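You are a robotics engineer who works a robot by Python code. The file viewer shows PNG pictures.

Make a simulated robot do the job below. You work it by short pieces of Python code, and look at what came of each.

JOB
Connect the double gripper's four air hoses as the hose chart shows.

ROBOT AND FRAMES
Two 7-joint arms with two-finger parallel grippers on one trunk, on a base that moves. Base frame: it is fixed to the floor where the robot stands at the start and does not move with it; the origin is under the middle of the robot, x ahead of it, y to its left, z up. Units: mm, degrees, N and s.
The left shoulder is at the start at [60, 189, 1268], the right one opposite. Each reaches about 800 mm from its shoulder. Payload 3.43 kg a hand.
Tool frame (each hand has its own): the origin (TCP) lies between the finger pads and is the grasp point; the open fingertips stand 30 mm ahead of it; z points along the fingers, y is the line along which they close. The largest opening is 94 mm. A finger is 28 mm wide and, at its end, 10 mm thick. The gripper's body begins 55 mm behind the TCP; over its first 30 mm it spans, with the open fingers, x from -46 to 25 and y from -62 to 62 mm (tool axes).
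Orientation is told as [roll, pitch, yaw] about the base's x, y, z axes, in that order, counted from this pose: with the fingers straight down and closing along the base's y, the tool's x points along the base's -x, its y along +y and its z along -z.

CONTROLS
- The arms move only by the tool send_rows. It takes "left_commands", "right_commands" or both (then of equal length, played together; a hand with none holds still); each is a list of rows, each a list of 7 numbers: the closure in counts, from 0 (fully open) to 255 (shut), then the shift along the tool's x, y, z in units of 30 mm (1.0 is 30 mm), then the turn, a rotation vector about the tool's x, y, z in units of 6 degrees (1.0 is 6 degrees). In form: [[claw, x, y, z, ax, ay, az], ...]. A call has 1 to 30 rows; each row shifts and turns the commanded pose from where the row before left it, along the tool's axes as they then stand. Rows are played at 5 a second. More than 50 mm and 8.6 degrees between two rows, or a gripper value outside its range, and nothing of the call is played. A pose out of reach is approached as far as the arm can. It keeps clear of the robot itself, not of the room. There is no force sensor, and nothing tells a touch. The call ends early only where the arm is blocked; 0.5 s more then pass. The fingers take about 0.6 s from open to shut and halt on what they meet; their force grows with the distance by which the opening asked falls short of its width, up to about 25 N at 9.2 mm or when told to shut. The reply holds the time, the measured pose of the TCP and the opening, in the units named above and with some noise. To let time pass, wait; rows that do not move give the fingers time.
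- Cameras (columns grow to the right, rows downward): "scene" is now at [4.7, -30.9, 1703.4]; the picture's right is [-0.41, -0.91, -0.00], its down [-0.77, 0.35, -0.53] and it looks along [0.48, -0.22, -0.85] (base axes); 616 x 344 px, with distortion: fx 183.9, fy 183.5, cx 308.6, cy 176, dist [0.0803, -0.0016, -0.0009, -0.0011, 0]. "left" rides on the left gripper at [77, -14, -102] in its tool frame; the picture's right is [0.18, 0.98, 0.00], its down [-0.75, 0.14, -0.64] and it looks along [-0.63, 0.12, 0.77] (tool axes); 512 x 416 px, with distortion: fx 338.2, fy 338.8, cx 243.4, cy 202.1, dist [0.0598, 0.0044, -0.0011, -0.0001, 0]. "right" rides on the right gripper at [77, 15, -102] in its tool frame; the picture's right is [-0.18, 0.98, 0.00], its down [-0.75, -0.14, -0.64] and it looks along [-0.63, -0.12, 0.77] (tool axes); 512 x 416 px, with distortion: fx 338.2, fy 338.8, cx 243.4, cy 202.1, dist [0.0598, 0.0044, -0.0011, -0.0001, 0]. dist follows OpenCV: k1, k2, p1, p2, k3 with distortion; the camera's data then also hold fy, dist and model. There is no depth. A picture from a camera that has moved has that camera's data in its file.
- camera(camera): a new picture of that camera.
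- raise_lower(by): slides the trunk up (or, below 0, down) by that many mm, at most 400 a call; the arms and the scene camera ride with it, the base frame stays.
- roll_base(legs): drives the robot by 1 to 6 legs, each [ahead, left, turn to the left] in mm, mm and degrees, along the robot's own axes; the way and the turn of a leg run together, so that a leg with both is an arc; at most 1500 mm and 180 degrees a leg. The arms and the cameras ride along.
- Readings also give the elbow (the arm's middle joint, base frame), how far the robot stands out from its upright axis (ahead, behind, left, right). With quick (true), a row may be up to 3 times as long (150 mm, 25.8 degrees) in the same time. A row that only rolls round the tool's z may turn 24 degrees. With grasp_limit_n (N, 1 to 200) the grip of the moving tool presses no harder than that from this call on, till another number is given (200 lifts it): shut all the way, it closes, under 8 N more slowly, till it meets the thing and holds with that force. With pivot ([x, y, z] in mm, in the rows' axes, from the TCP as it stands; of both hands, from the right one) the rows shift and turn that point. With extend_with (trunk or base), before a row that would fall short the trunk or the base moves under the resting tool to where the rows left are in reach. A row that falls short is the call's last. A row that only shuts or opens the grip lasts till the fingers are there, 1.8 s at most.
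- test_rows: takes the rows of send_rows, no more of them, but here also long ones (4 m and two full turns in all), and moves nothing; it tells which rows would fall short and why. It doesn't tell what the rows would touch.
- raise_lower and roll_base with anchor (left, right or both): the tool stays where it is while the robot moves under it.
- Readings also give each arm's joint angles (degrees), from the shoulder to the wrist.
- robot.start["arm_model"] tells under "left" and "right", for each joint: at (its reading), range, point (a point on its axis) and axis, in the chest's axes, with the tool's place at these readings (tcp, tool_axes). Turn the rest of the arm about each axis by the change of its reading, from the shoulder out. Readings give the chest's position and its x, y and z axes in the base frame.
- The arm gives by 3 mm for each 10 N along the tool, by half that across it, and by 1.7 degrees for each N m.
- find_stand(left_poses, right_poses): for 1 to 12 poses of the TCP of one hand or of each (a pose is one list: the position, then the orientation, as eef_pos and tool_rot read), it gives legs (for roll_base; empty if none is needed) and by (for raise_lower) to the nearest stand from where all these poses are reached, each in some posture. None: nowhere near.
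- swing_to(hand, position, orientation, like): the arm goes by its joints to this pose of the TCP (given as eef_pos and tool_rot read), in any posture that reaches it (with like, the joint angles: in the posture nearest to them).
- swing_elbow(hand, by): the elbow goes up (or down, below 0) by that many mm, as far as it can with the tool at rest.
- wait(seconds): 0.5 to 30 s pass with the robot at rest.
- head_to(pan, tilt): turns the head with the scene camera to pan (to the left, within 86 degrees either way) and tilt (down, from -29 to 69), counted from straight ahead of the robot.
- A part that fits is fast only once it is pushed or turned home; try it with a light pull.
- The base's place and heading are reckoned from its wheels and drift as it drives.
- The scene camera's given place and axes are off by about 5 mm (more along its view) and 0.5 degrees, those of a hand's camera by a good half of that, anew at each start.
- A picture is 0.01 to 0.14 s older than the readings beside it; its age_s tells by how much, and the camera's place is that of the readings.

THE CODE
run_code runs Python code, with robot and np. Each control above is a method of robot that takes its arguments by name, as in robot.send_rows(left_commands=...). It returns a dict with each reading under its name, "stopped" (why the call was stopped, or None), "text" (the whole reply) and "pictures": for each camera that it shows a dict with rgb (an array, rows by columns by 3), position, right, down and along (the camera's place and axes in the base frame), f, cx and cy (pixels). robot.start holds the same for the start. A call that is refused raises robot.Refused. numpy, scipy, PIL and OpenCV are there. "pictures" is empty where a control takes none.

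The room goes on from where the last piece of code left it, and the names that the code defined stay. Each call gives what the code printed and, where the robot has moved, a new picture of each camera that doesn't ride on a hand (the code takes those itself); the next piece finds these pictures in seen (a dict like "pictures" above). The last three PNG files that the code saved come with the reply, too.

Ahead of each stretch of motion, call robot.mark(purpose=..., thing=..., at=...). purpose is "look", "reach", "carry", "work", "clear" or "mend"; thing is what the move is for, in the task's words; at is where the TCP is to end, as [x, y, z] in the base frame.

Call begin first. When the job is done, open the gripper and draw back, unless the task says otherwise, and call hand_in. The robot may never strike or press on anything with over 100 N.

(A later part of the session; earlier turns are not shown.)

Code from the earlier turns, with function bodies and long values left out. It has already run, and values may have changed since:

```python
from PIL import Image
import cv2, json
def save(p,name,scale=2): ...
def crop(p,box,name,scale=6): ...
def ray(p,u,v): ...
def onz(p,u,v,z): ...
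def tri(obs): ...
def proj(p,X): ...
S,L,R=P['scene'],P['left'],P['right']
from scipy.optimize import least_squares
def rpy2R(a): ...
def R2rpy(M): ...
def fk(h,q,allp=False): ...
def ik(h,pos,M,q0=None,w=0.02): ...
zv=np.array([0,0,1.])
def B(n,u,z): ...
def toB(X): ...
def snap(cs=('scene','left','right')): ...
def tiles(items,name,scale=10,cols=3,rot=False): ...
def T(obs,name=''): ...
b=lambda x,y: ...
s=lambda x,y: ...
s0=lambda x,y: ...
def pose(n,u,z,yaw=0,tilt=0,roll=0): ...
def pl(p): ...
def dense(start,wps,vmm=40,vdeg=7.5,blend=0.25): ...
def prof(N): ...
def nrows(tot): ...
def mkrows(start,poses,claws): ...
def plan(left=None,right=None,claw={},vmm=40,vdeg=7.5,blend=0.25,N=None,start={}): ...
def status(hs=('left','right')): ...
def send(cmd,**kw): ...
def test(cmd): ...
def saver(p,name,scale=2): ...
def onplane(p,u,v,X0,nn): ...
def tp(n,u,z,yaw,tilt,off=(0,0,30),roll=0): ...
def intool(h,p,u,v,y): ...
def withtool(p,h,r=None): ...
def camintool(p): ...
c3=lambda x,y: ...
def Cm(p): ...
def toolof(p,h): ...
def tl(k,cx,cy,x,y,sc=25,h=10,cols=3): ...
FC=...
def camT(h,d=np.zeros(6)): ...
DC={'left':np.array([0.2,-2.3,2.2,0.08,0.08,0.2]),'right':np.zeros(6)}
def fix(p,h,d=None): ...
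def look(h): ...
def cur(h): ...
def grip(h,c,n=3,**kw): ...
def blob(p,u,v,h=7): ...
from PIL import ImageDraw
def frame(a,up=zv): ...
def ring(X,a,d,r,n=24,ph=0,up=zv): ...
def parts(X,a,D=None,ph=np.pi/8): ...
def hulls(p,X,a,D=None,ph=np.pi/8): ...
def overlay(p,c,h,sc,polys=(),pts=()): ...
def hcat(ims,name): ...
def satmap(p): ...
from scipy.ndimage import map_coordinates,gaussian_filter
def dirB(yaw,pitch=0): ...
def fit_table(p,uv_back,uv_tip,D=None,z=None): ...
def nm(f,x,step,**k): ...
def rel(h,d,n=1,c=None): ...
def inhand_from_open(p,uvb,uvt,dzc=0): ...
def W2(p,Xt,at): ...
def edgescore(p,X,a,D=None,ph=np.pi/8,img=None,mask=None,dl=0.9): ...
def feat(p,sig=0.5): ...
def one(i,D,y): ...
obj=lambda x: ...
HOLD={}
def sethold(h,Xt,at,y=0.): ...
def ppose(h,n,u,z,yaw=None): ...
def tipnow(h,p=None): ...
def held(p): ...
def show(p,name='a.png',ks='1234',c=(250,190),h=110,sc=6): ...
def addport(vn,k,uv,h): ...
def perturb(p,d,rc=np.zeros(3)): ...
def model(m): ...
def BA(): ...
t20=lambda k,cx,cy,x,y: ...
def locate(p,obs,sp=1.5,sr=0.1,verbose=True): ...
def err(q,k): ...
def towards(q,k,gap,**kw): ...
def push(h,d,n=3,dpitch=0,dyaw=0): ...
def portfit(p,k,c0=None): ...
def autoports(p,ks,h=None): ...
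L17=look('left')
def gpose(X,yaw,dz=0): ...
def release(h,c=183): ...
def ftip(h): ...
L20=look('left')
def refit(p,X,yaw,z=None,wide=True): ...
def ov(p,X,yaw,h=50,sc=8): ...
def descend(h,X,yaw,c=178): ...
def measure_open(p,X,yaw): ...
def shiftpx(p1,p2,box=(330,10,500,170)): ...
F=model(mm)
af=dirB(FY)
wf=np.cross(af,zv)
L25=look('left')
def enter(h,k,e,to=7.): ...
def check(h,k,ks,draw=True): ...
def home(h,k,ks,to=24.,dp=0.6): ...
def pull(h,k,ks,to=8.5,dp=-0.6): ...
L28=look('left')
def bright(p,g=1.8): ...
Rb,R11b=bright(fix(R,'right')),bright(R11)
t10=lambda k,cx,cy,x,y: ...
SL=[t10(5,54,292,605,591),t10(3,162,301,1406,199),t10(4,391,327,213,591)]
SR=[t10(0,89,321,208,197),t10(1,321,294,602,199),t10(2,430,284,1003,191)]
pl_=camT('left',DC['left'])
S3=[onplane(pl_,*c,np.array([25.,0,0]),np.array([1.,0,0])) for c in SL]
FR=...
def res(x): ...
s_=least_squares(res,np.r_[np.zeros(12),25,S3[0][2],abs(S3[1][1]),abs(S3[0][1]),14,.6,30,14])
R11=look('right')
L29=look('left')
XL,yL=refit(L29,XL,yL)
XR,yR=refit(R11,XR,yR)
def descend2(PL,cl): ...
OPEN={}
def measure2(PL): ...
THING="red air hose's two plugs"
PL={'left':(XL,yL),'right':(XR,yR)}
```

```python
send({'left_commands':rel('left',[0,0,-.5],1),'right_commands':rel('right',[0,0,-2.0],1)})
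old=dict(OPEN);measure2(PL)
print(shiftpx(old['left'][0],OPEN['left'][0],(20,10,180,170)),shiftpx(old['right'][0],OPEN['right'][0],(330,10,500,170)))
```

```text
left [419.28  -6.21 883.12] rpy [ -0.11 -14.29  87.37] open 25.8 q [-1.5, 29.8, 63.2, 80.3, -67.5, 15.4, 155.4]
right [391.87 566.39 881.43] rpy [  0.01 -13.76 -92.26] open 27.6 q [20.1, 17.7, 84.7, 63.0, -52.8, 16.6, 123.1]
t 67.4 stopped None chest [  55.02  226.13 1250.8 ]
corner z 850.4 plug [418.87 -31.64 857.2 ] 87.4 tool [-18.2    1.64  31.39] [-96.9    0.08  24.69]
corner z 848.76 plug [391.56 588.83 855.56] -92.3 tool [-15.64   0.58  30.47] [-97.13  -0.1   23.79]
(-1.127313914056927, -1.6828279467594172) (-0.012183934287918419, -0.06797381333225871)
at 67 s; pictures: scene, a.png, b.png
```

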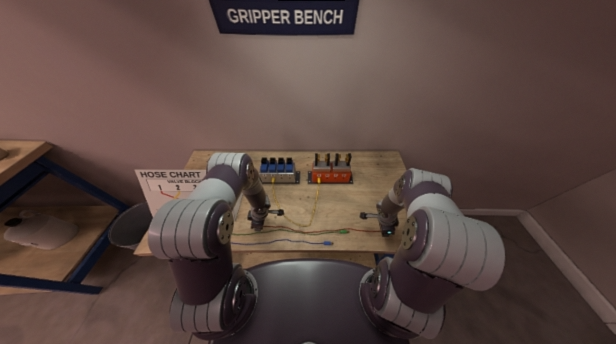

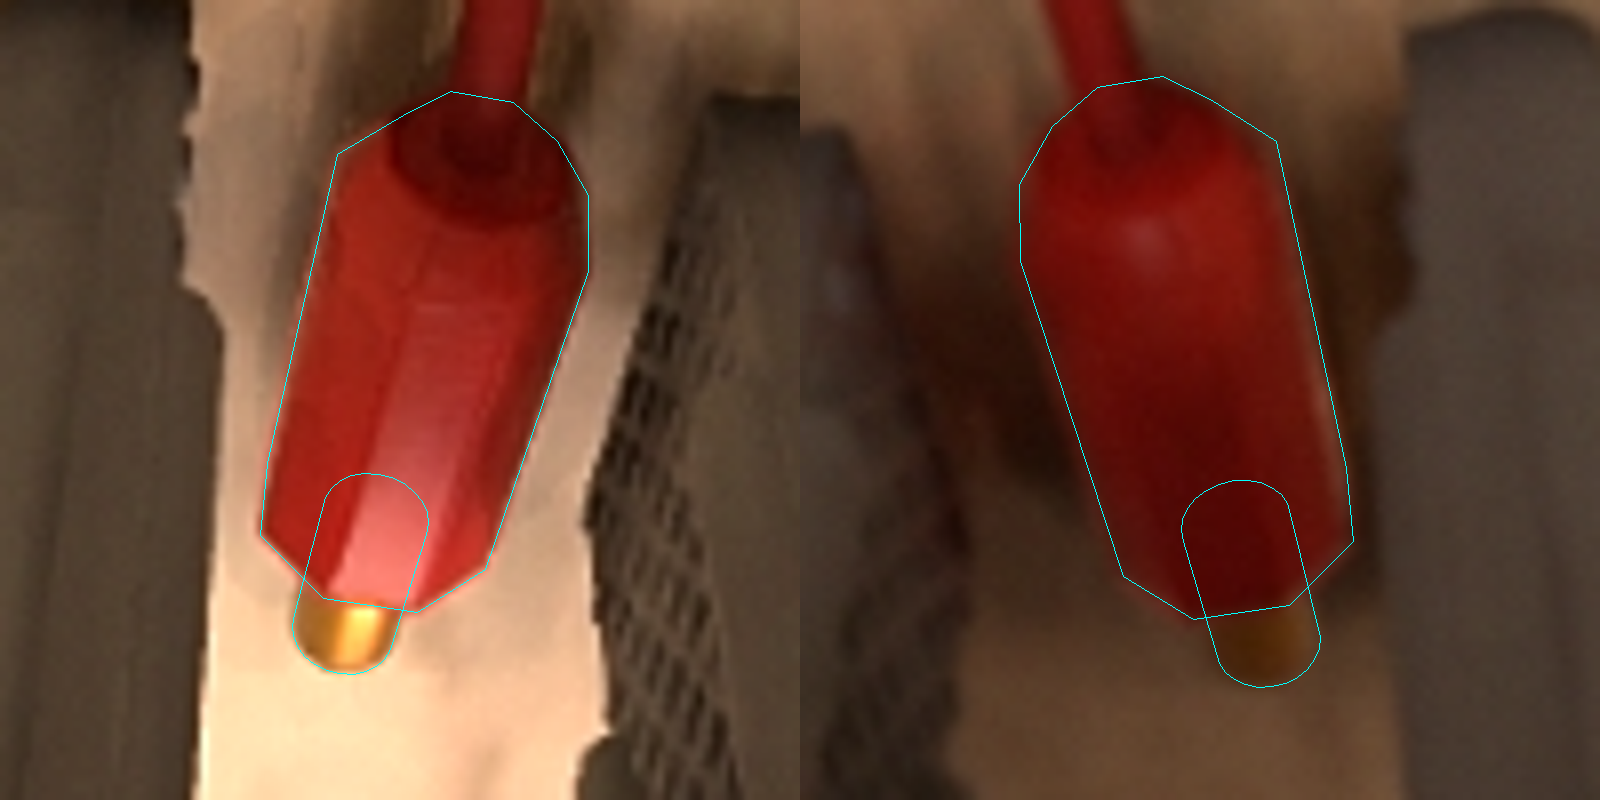

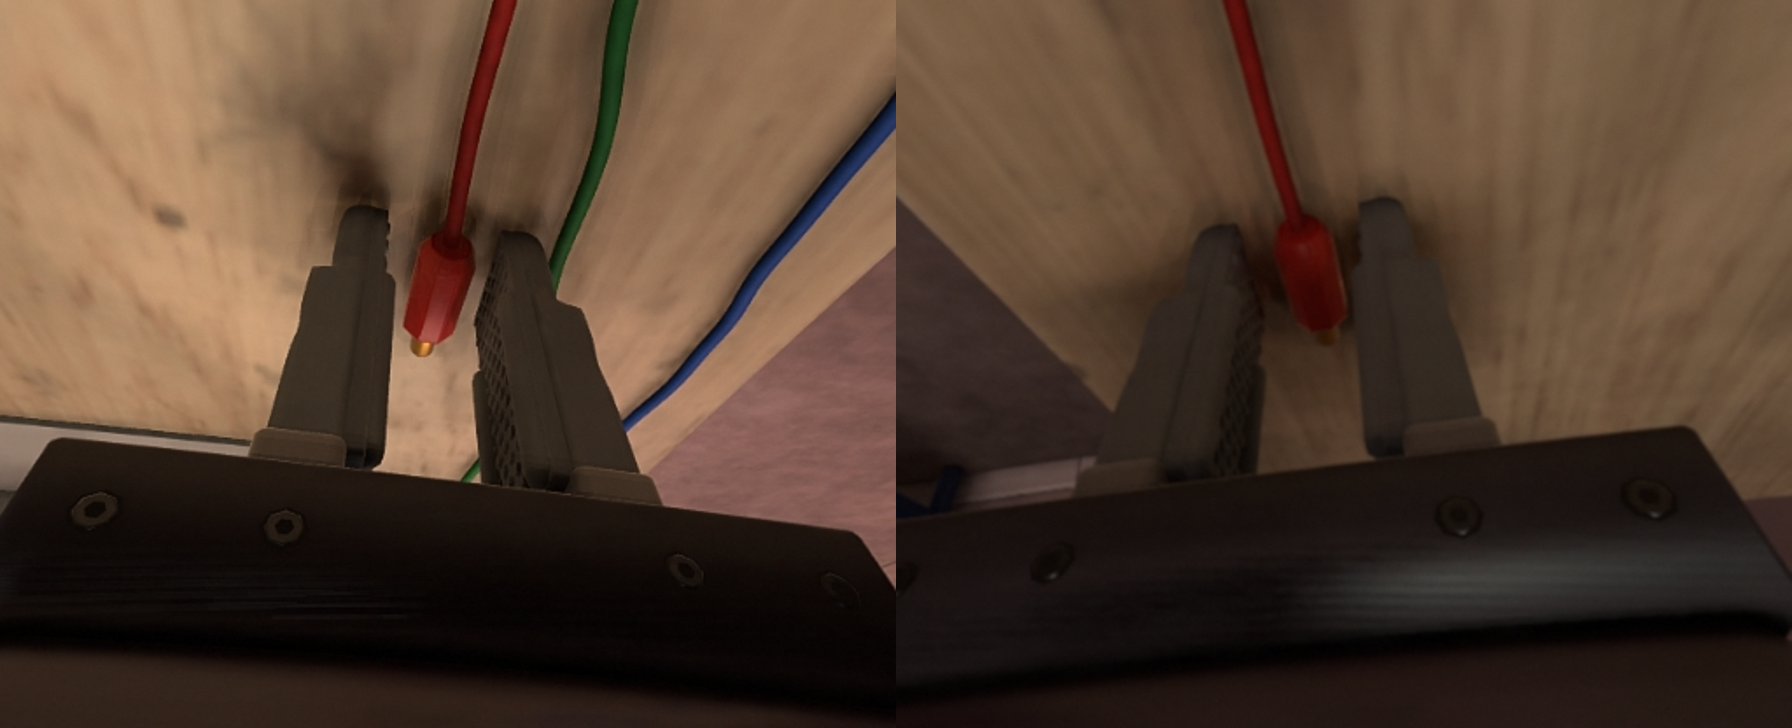

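```python
send({'left_commands':rel('left',[0,0,-1.5],1)+[[255,0,0,0,0,0,0]],'right_commands':rel('right',[0,0,1.0],1)+[[255,0,0,0,0,0,0]]})
def closed2(hs=('left','right'),ys={'left':-0.3,'right':0.}):
    ims=[]
    for h in hs:
        p=look(h);sethold(h,OPEN[h][1],OPEN[h][2],ys[h]);CLOSED[h]=p
        print(h,'shift',np.round(shiftpx(OPEN[h][0],p,(20,10,180,170)),2),np.round(shiftpx(OPEN[h][0],p,(330,10,500,170)),2))
        ims.append(overlay(bright(p,1.8),(250 if h=='left' else 235,165),50,9,hulls(p,*held(p))))
    hcat(ims,'a.png')
CLOSED={};closed2()
```

```text
left [419.09  -3.5  883.01] rpy [  0.17 -14.19  87.18] open 12.7 q [-1.3, 30.1, 62.7, 80.6, -67.1, 15.3, 154.9]
right [392.92 568.49 882.18] rpy [  0.11 -13.98 -92.16] open 12.7 q [20.1, 17.4, 85.0, 62.8, -53.1, 16.7, 123.4]
t 68.1 stopped None chest [  55.72  225.2  1251.2 ]
{'X': array([-18.2 ,  -0.3 ,  31.39]), 'a': array([-0.97,  0.  ,  0.25]), 'tip': array([-30.41,  -0.3 ,  34.5 ]), 'tilt': np.float64(14.293664445999621)}
left shift [-1.8  0.5] [-1.9  -0.07]
{'X': array([-15.64,   0.  ,  30.47]), 'a': array([-0.97, -0.  ,  0.24]), 'tip': array([-27.88,   0.  ,  33.46]), 'tilt': np.float64(13.764818415655382)}
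right shift [-0.02 -0.39] [-0.42 -3.13]
at 68 s; pictures: scene, a.png
```

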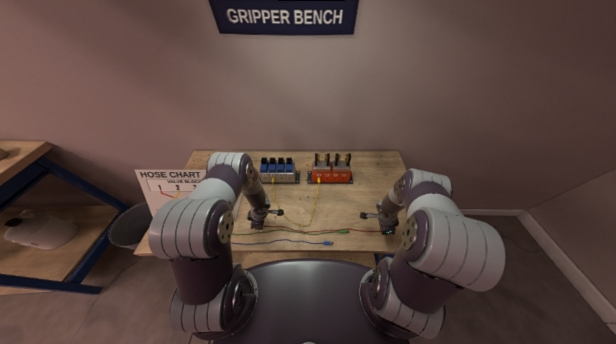

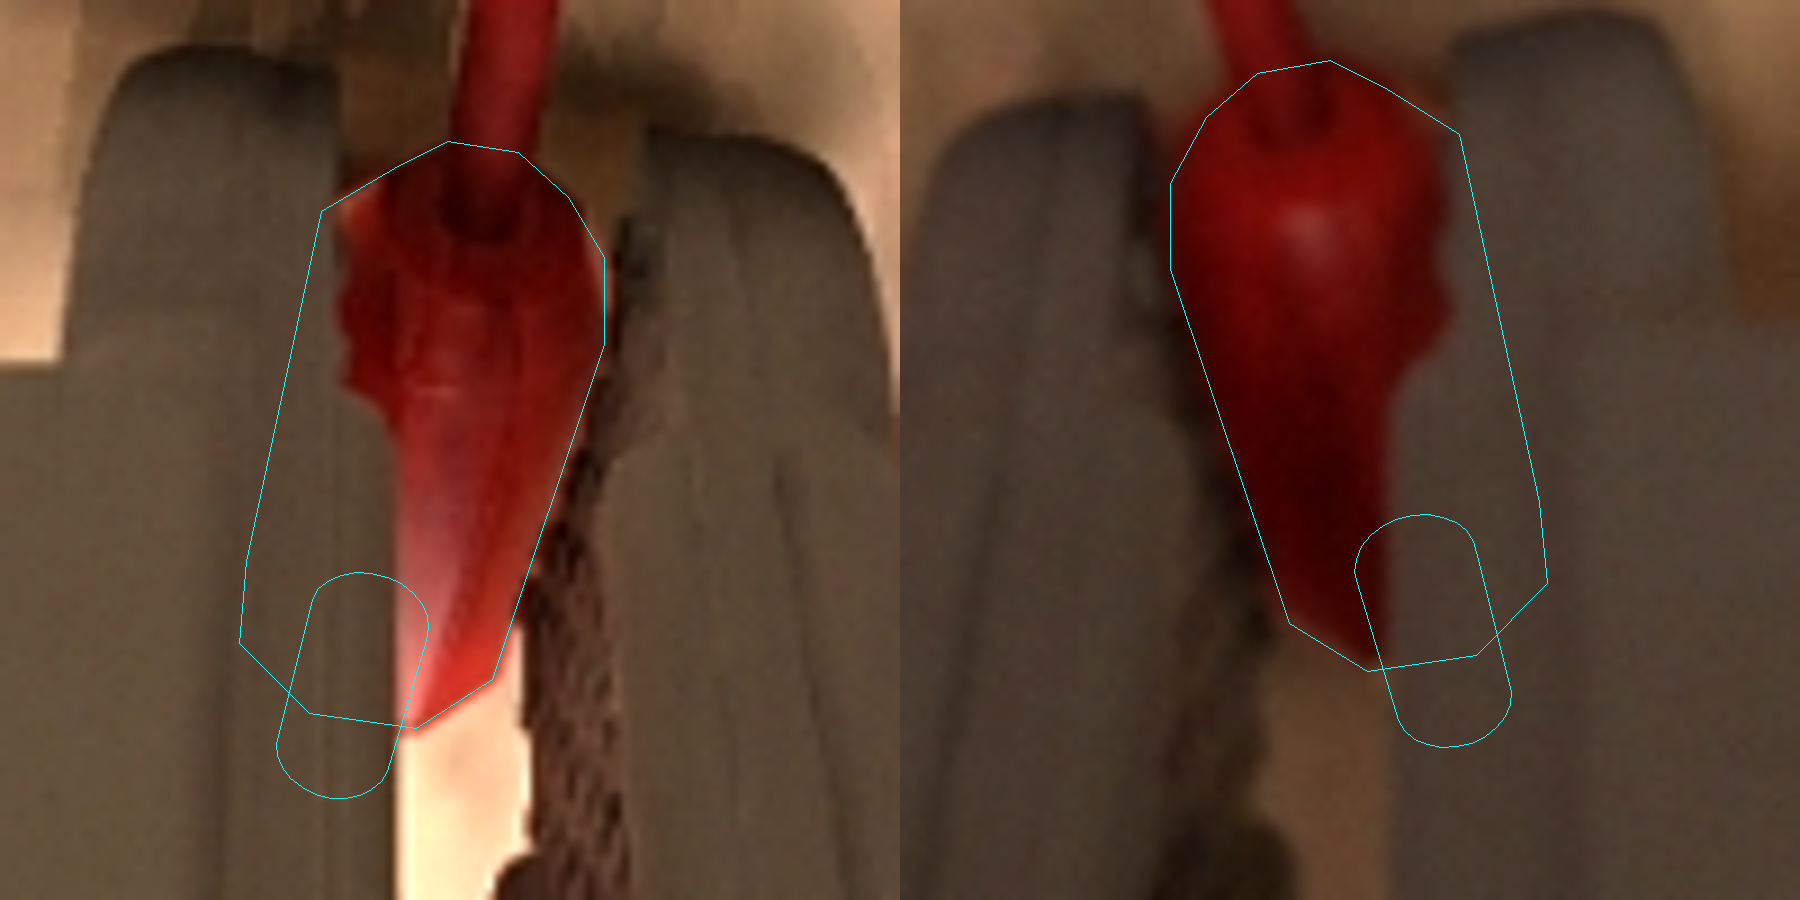

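```python
def bias(h,d):
    HOLD[h]['X']=HOLD[h]['X']+d;HOLD[h]['tip']=HOLD[h]['tip']+d
bias('left',np.array([0,0,-.3]));bias('right',np.array([0,0,-.3]))
def gap(h,k,g,dz=0): return ppose(h,*toB(F[k]-af*g+zv*dz))
tL,tR=tipnow('left'),tipnow('right')
WL=[ppose('left',tL[0]+5,tL[1]+8,tL[2]+45,82),ppose('left',540,-20,935,32),gap('left','1',25,2)]
WR=[ppose('right',tR[0]+5,tR[1]-20,tR[2]+45,-86),ppose('right',530,450,935,-35),gap('right','C',25,2)]
robot.mark(purpose="carry",thing="red air hose to valve port 1 and gripper port C",at=[float(x) for x in gap('left','1',5)[0]])
cmd=plan(left=WL,right=WR,vmm=30);test(cmd);send(cmd)
```

```text
15 rows: every row is in reach
left [611.17 -11.09 930.13] rpy [ -0.16 -14.93  -0.24] open 12.7 q [6.6, 71.0, -14.1, 99.2, 12.7, 9.3, -19.1]
right [607.55 369.05 929.13] rpy [  0.09 -13.55  -0.56] open 12.7 q [-5.9, 58.0, 12.5, 83.2, -6.5, 12.6, 12.6]
t 72.4 stopped None chest [  56.43  225.88 1252.7 ]
at 72 s; pictures: scene
```

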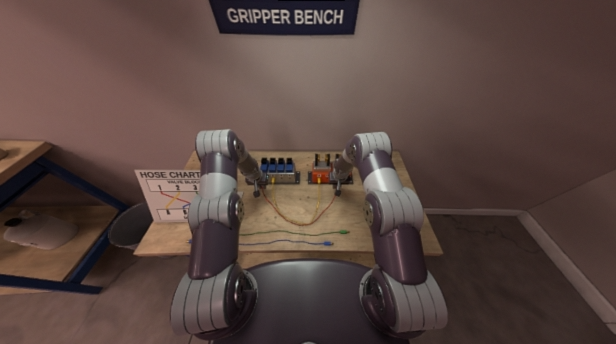

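```python
def show(p,name='a.png',ks='1234ABCD',c=None,h=None,sc=3,g=1.3):
    im=Image.fromarray(np.clip(np.asarray(p['rgb']).astype(float)*g,0,255).astype(np.uint8)).crop((0,0,512,320)).resize((512*sc,320*sc),Image.BICUBIC)
    d=ImageDraw.Draw(im)
    polys=hulls(p,*held(p))+[proj(p,ring(F[k],af,0,3.9)) for k in '1234ABCD' if abs((F[k]-p['position'])@wf)<200]
    for P_ in polys:d.line([((x+.5)*sc,(y+.5)*sc) for x,y in list(P_)+[P_[0]]],fill=(0,255,255),width=1)
    im.save(name)
L31=look('left');R13=look('right');show(L31,'l.png');show(R13,'r.png',g=1.7);print(tipnow('left',L31),tipnow('right',R13))
```

```text
[649.36 -10.53 904.92] [642.42 369.34 903.42]
at 72 s; pictures: l.png, r.png
```

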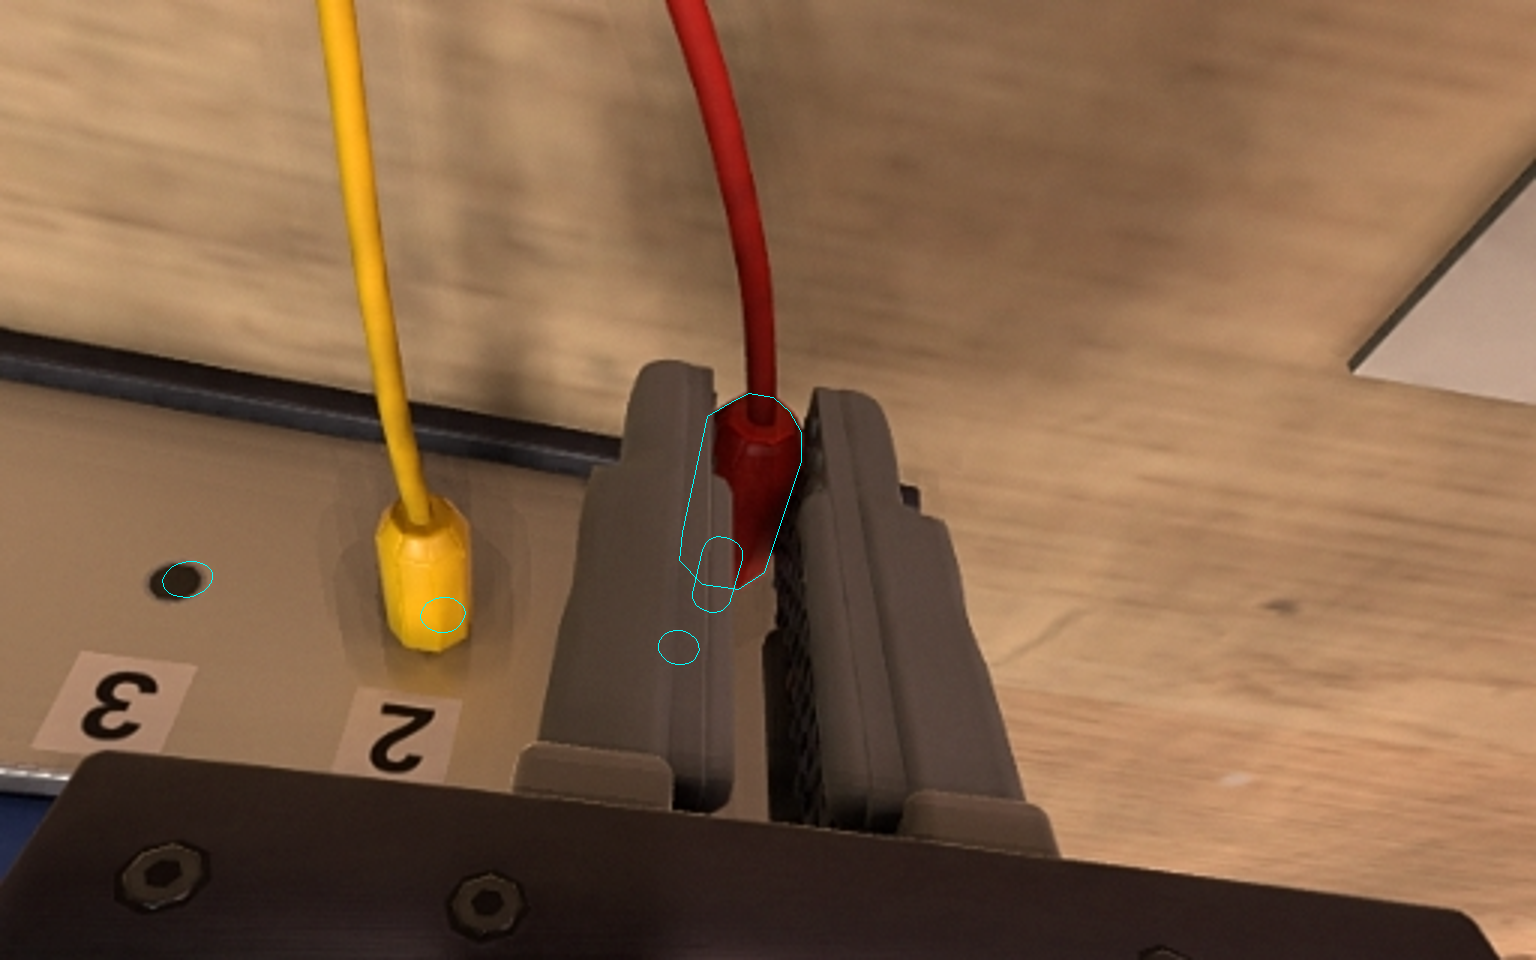

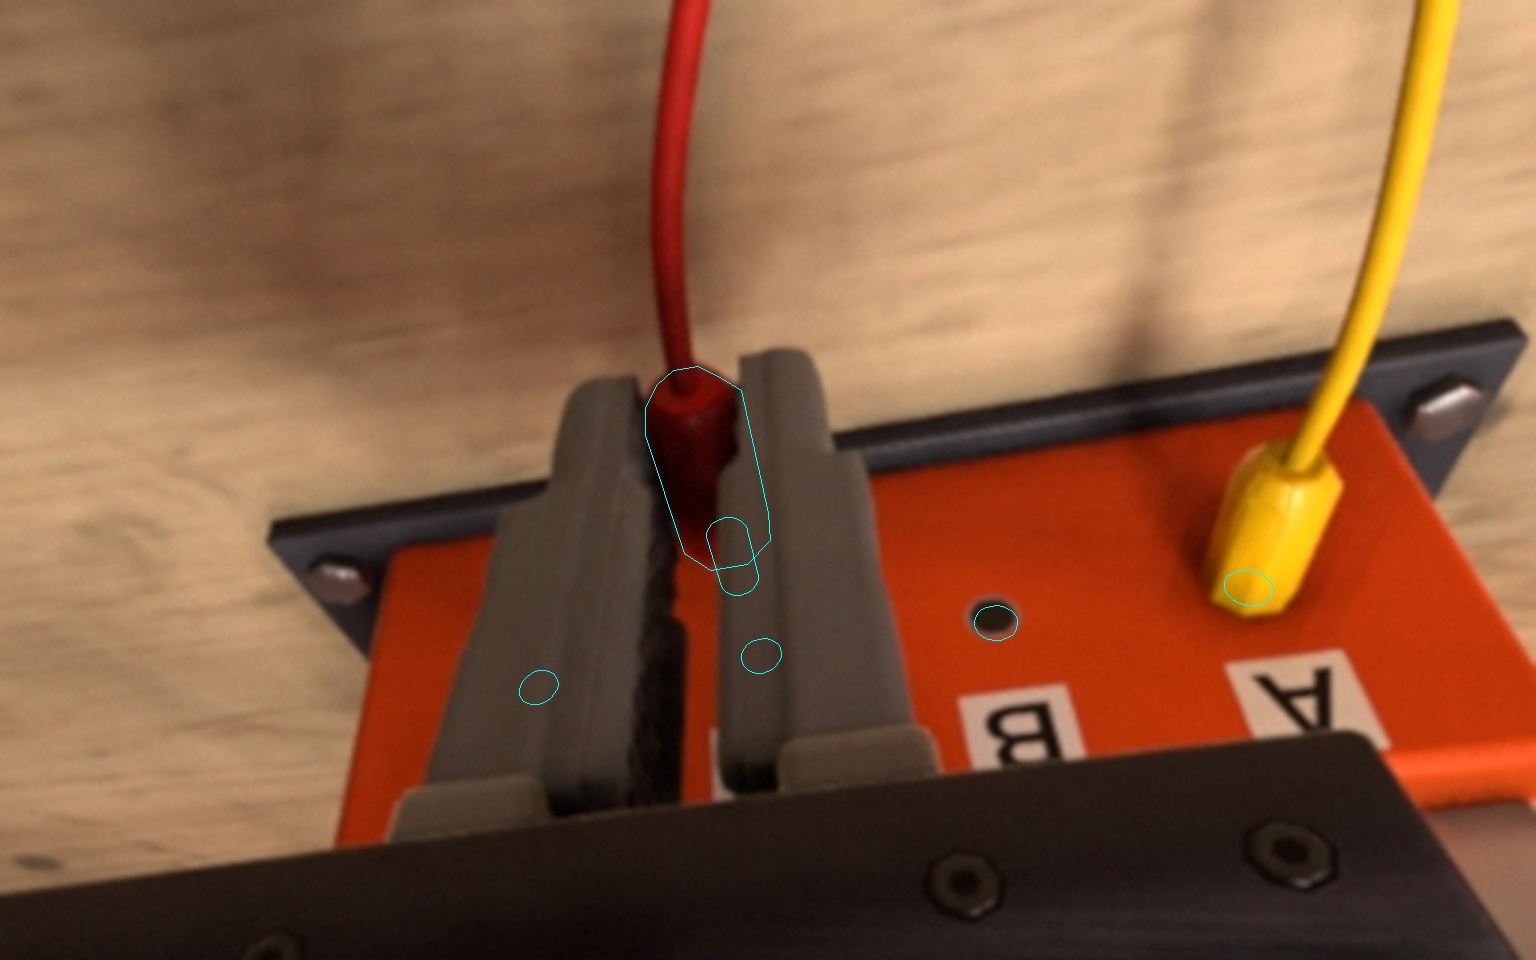

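```python
def rect(p,k,w=(-70,70),hh=(-12,42),res=0.125,off=0.):
    xs=np.arange(w[0],w[1],res);zs=np.arange(hh[1],hh[0],-res);XX,ZZ=np.meshgrid(xs,zs)
    U=proj(p,F[k]+off*af+XX.reshape(-1,1)*wf+ZZ.reshape(-1,1)*zv).reshape(XX.shape+(2,)).astype(np.float32)
    return cv2.remap(np.asarray(p['rgb']).astype(np.uint8),U[...,0],U[...,1],cv2.INTER_CUBIC)
q17=locate(L17,autoports(L17,'134'));q25=locate(L25,autoports(L25,'BC'));q20=locate(L20,autoports(L20,'34'));q28=locate(L28,autoports(L28,'BC'))
ims=[rect(q,k,(-62,110)) for q,k in ((q17,'2'),(q20,'2'),(q28,'B'))]
im=Image.fromarray(np.clip(np.vstack(ims)*1.6,0,255).astype(np.uint8));d=ImageDraw.Draw(im)
for j in range(3):
    for i in (-1,0,1,2):
        x=(62+44*i)*8;y=j*432+42*8;d.line([(x-6,y),(x+6,y)],fill=(0,255,255));d.line([(x,y-6),(x,y+6)],fill=(0,255,255))
        d.rectangle([x-80,y-31*8,x+80,y-11*8],outline=(0,255,255))
im.save('a.png')
```

```text
port 1 [329.63 194.55] 1.039 52.0
  port 3 [147.05 167.46] 1.068 55.9
  port 4 [ 43.39 151.75] 1.049 63.0
cam shift [0.19 1.22 0.02] [-0.09  0.04  0.08] res [ 0.16 -0.61 -0.33  0.18  0.11  0.37]
  port B [150.85 192.07] 1.037 62.0
  port C [ 55.59 178.74] 1.05 66.9
cam shift [ 0.7   0.15 -0.62] [-0.01  0.    0.01] res [-0.14 -0.23  0.12  0.21]
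  port 3 [148.94 173.19] 1.07 58.8
  port 4 [ 47.28 158.36] 1.042 65.6
cam shift [-0.41  1.21 -0.1 ] [-0.04  0.02  0.02] res [ 0.04 -0.56 -0.08  0.51]
  port B [148.13 172.61] 1.032 47.1
  port C [ 44.93 157.34] 1.045 61.8
cam shift [ 1.3  -0.16  0.29] [-0.04  0.    0.04] res [-0.03 -0.59  0.02  0.6 ]
at 72 s; pictures: a.png
```

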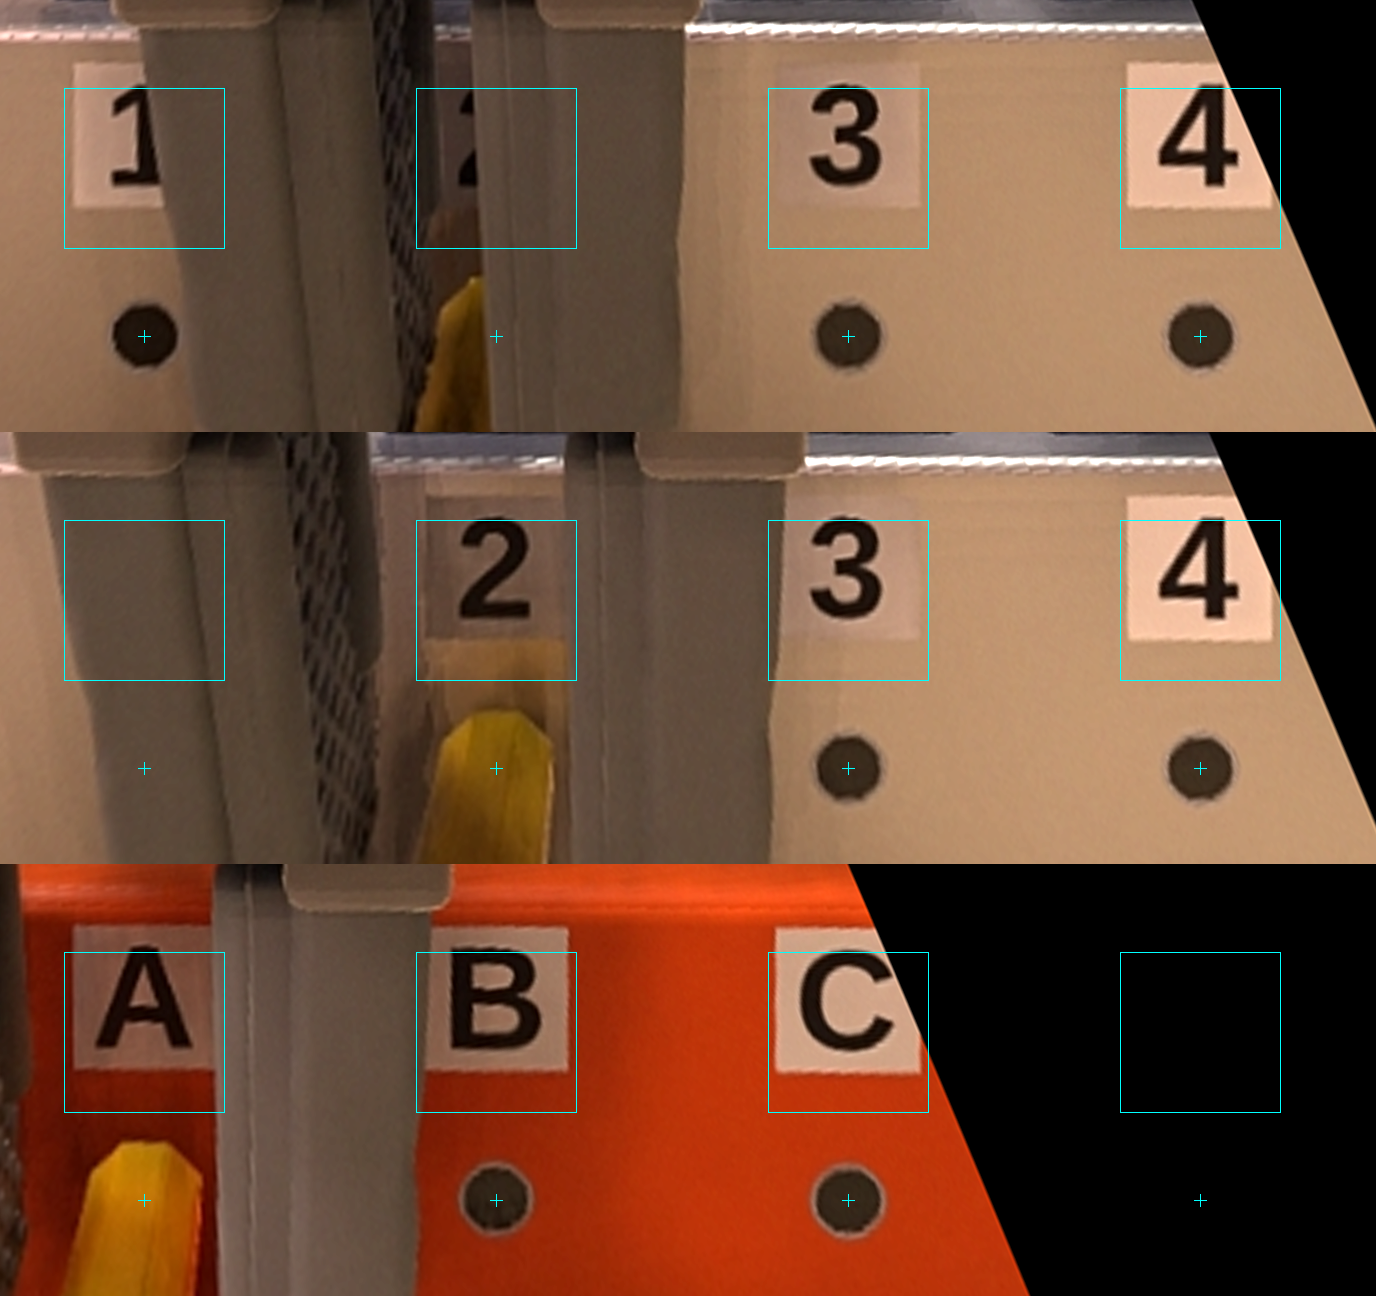

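```python
for k in '1234ABCD':F['l'+k]=F[k]+25*zv
RES=0.125
def vismask(p):
    vv,uu=np.mgrid[:416,:512]
    if p['h']=='left':
        m=(vv<246+(uu-30)*0.1174)&(uu>2)&(uu<509)&((uu<196-(vv-155)*0.19-np.where(vv>243,10,0))|(uu>318+(vv-172)*0.30+np.where(vv>258,8,0)))
    else:
        m=(vv<294-uu*0.1209)&(uu>2)&(uu<509)&((uu>290+(vv-150)*0.2+np.where(vv>238,8,0))|(uu<164-(vv-168)*0.30-np.where(vv>255,8,0)))
    return m
def patch(p,k,r):
    xs=np.arange(-r,r+1e-6,RES);XX,ZZ=np.meshgrid(xs,-xs)
    U=proj(p,F['l'+k]+XX.reshape(-1,1)*wf+ZZ.reshape(-1,1)*zv).reshape(XX.shape+(2,)).astype(np.float32)
    g=np.asarray(p['rgb']).astype(np.float32)@np.float32([.3,.59,.11])
    return cv2.remap(g,U[...,0],U[...,1],cv2.INTER_CUBIC),cv2.remap(vismask(p).astype(np.float32),U[...,0],U[...,1],cv2.INTER_LINEAR)>.9
TPL={k:gaussian_filter(patch(q,k,7.5)[0],2) for k,q in (('2',q20),('3',q17),('4',q20),('A',q28),('B',q28),('C',q25))}
def labelfit(p,k):
    g,m=patch(p,k,12.5);g=gaussian_filter(g,1.5);Tm=TPL[k];n=Tm.shape[0];o=(g.shape[0]-n)//2
    def sc(x):
        yy,xx=np.mgrid[:n:2,:n:2];yy=yy+o+x[1];xx=xx+o+x[0];a=map_coordinates(g,[yy,xx],order=1);w=map_coordinates(m.astype(float),[yy,xx],order=1)>.99
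        if w.mean()<.3:return 0
        return -np.corrcoef(a[w],Tm[::2,::2][w])[0,1]
    best=min((sc([i,j]),i,j) for i in range(-36,37,4) for j in range(-36,37,4));x=nm(sc,best[1:],[2,2])
    return proj(p,F['l'+k]+x[0]*RES*wf-x[1]*RES*zv)[0],-sc(x),m[o:o+n,o:o+n].mean()
def measure(p,ports,labels,extra=(),sp=1.5):
    q=p
    for it in range(2):
        obs=list(extra)
        for k in ports:
            c,s_,v=portfit(q,k)
            if it:print('  port',k,c,round(s_,3),round(v,1))
            obs.append((k,c,0.2))
        for k in labels:
            c,v,fr=labelfit(q,k)
            if it:print('  label',k,c,round(v,3),round(fr,2))
            if v>0.85:obs.append(('l'+k,c,0.25 if fr>.8 else .4))
        q=locate(p,obs,sp=sp,sr=0.12,verbose=it==1)
    return q
qL=measure(L31,'3','23');err(qL,'1');qR=measure(R13,'B','AB');err(qR,'C')
show(qL,'l.png');show(qR,'r.png',g=1.7)
```

```text
port 3 [ 58.01 193.57] 1.071 59.7
  label 2 [132.62 245.6 ] 0.985 0.93
  label 3 [ 38.62 234.25] 0.993 0.91
cam shift [-0.12 -1.68 -0.73] [0.01 0.03 0.04] res [ 0.03 -0.53 -0.14 -0.26  0.19  0.84]
tip rel. port 1 [-23.52  -4.39   3.73] yaw 0.21 pitch 0.6
  port B [330.4  205.01] 1.019 52.0
  label A [434.19 233.56] 0.972 0.76
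  label B [340.17 244.96] 0.965 0.77
cam shift [ 2.17 -0.68 -0.04] [-0.01 -0.02 -0.01] res [-0.1   0.02 -0.65  0.14  0.96 -0.08]
tip rel. port C [-25.44  -1.07   3.31] yaw -0.1 pitch -0.2
at 72 s; pictures: l.png, r.png
```

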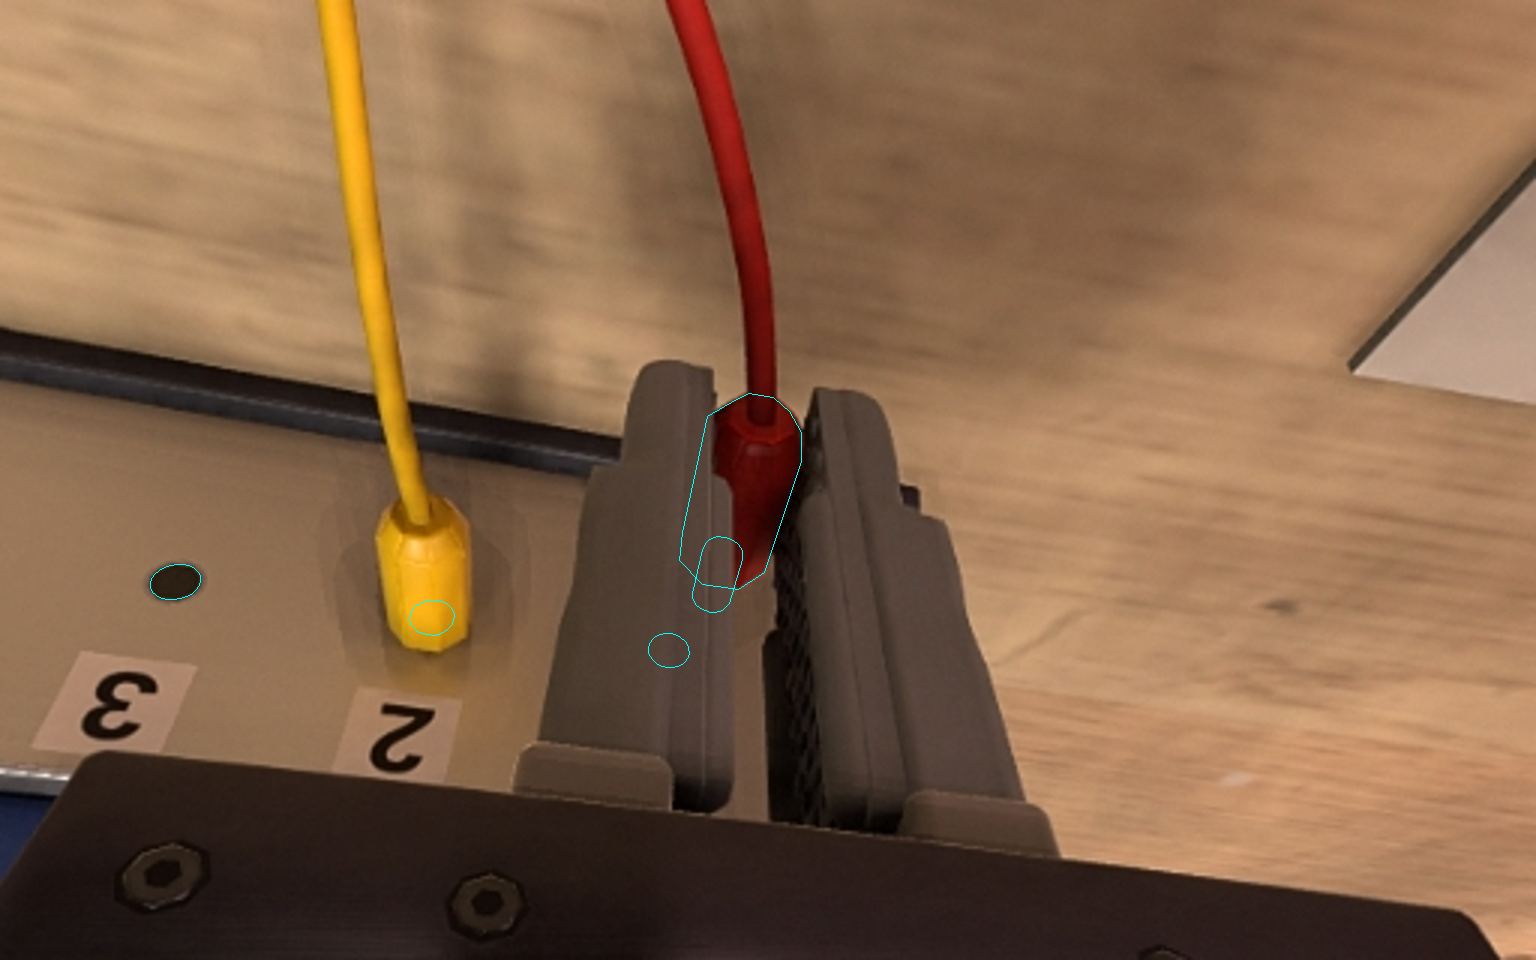

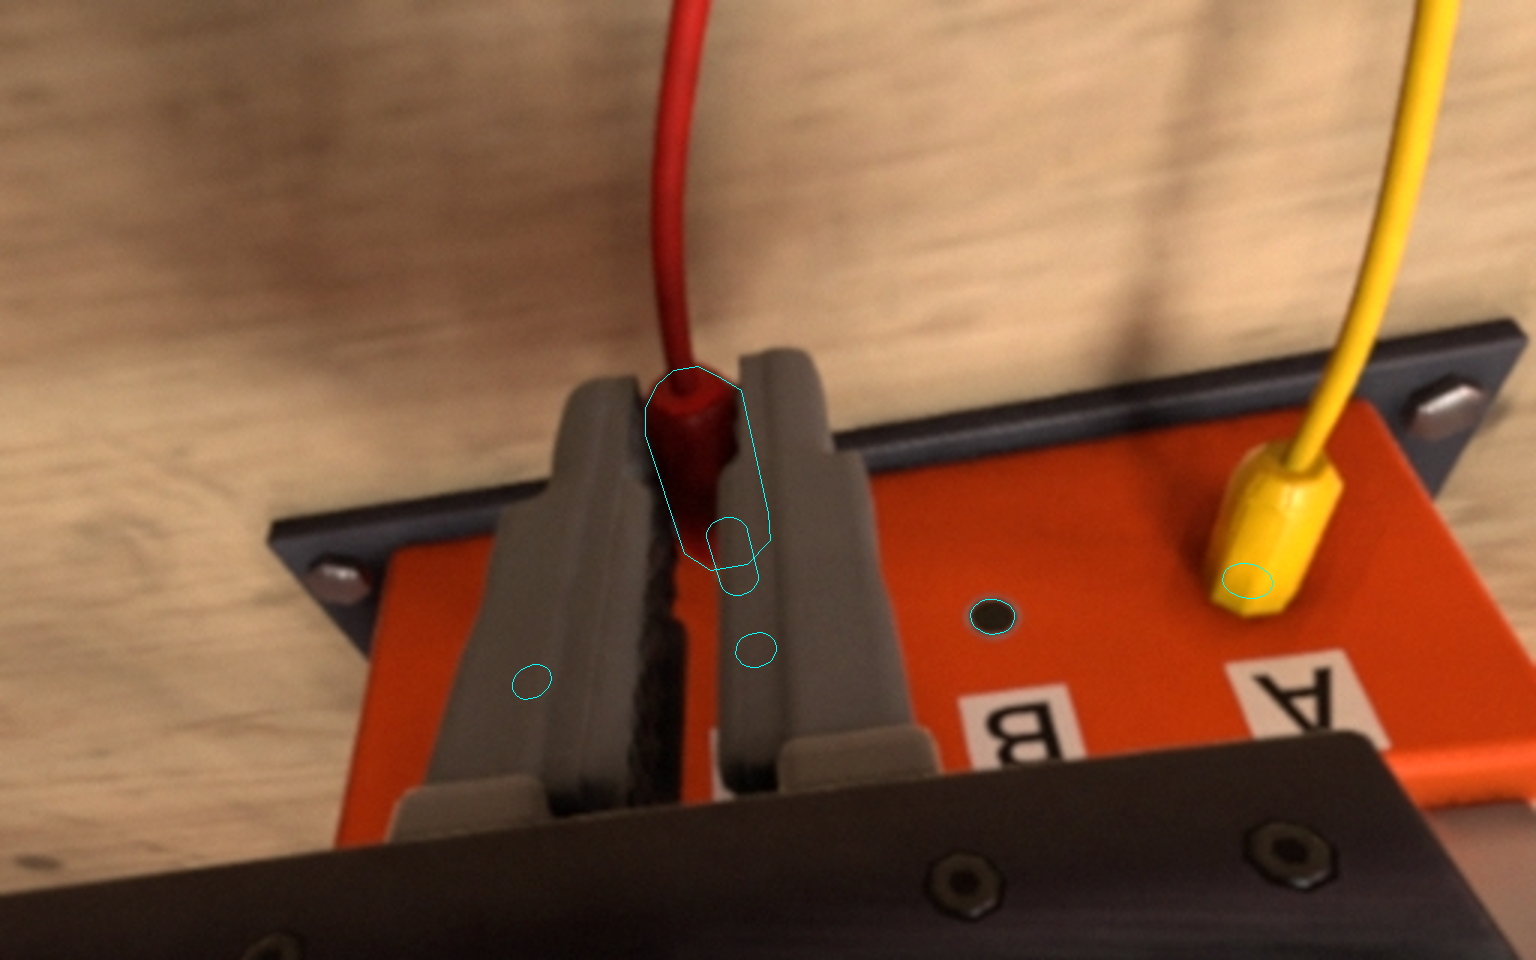

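```python
def towards2(items,vmm=12):
    return plan(**{q['h']:[gap(q['h'],k,g)] for q,k,g in items},start={q['h']:(q['tp'],q['tM']) for q,k,g in items},vmm=vmm)
send(towards2([(qL,'1',5.5),(qR,'C',7)]))
def check(h,k,ports,labels,extra=()):
    p=look(h);q=measure(p,ports,labels,extra);e,a=err(q,k);show(q,h[0]+'.png',g=1.3 if h=='left' else 1.7);return q,e
```

```text
left [628.17  -7.75 925.52] rpy [  0.34 -14.05  -0.79] open 12.7 q [5.6, 74.0, -14.9, 93.1, 5.8, 13.7, -11.8]
right [626.26 370.44 923.44] rpy [ -0.05 -13.93  -0.47] open 12.7 q [-5.6, 61.5, 10.8, 78.5, -5.4, 15.3, 11.1]
t 74.0 stopped None chest [  56.56  225.93 1252.7 ]
at 74 s; pictures: scene
```

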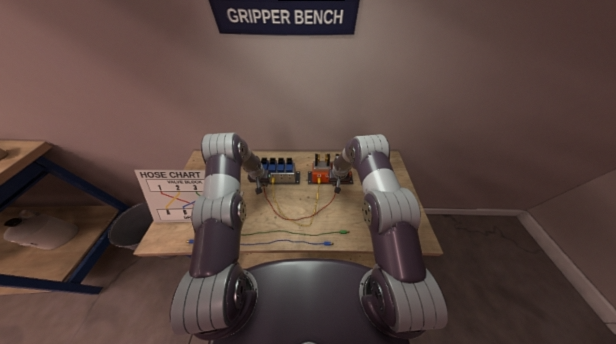

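```python
qL,eL=check('left','1','3','23');qR,eR=check('right','C','B','AB')
```

```text
port 3 [ 55.51 185.01] 1.07 63.0
  label 2 [138.16 240.72] 0.989 1.0
  label 3 [ 33.88 228.97] 0.994 1.0
cam shift [ 0.42 -0.11 -0.84] [-0.03  0.04  0.02] res [-0.28 -0.32 -0.19 -0.35  0.49  0.68]
tip rel. port 1 [-6.32  0.56 -1.57] yaw -0.23 pitch -0.27
  port B [335.27 189.14] 1.016 48.6
  label A [452.38 219.13] 0.974 1.0
  label B [346.51 232.46] 0.963 1.0
cam shift [ 2.75 -1.07  1.2 ] [-0.   -0.04 -0.04] res [-0.6  -0.18 -0.39  0.62  1.18 -0.32]
tip rel. port C [-5.96 -0.17 -0.87] yaw -0.07 pitch 0.21
at 74 s; pictures: l.png, r.png
```

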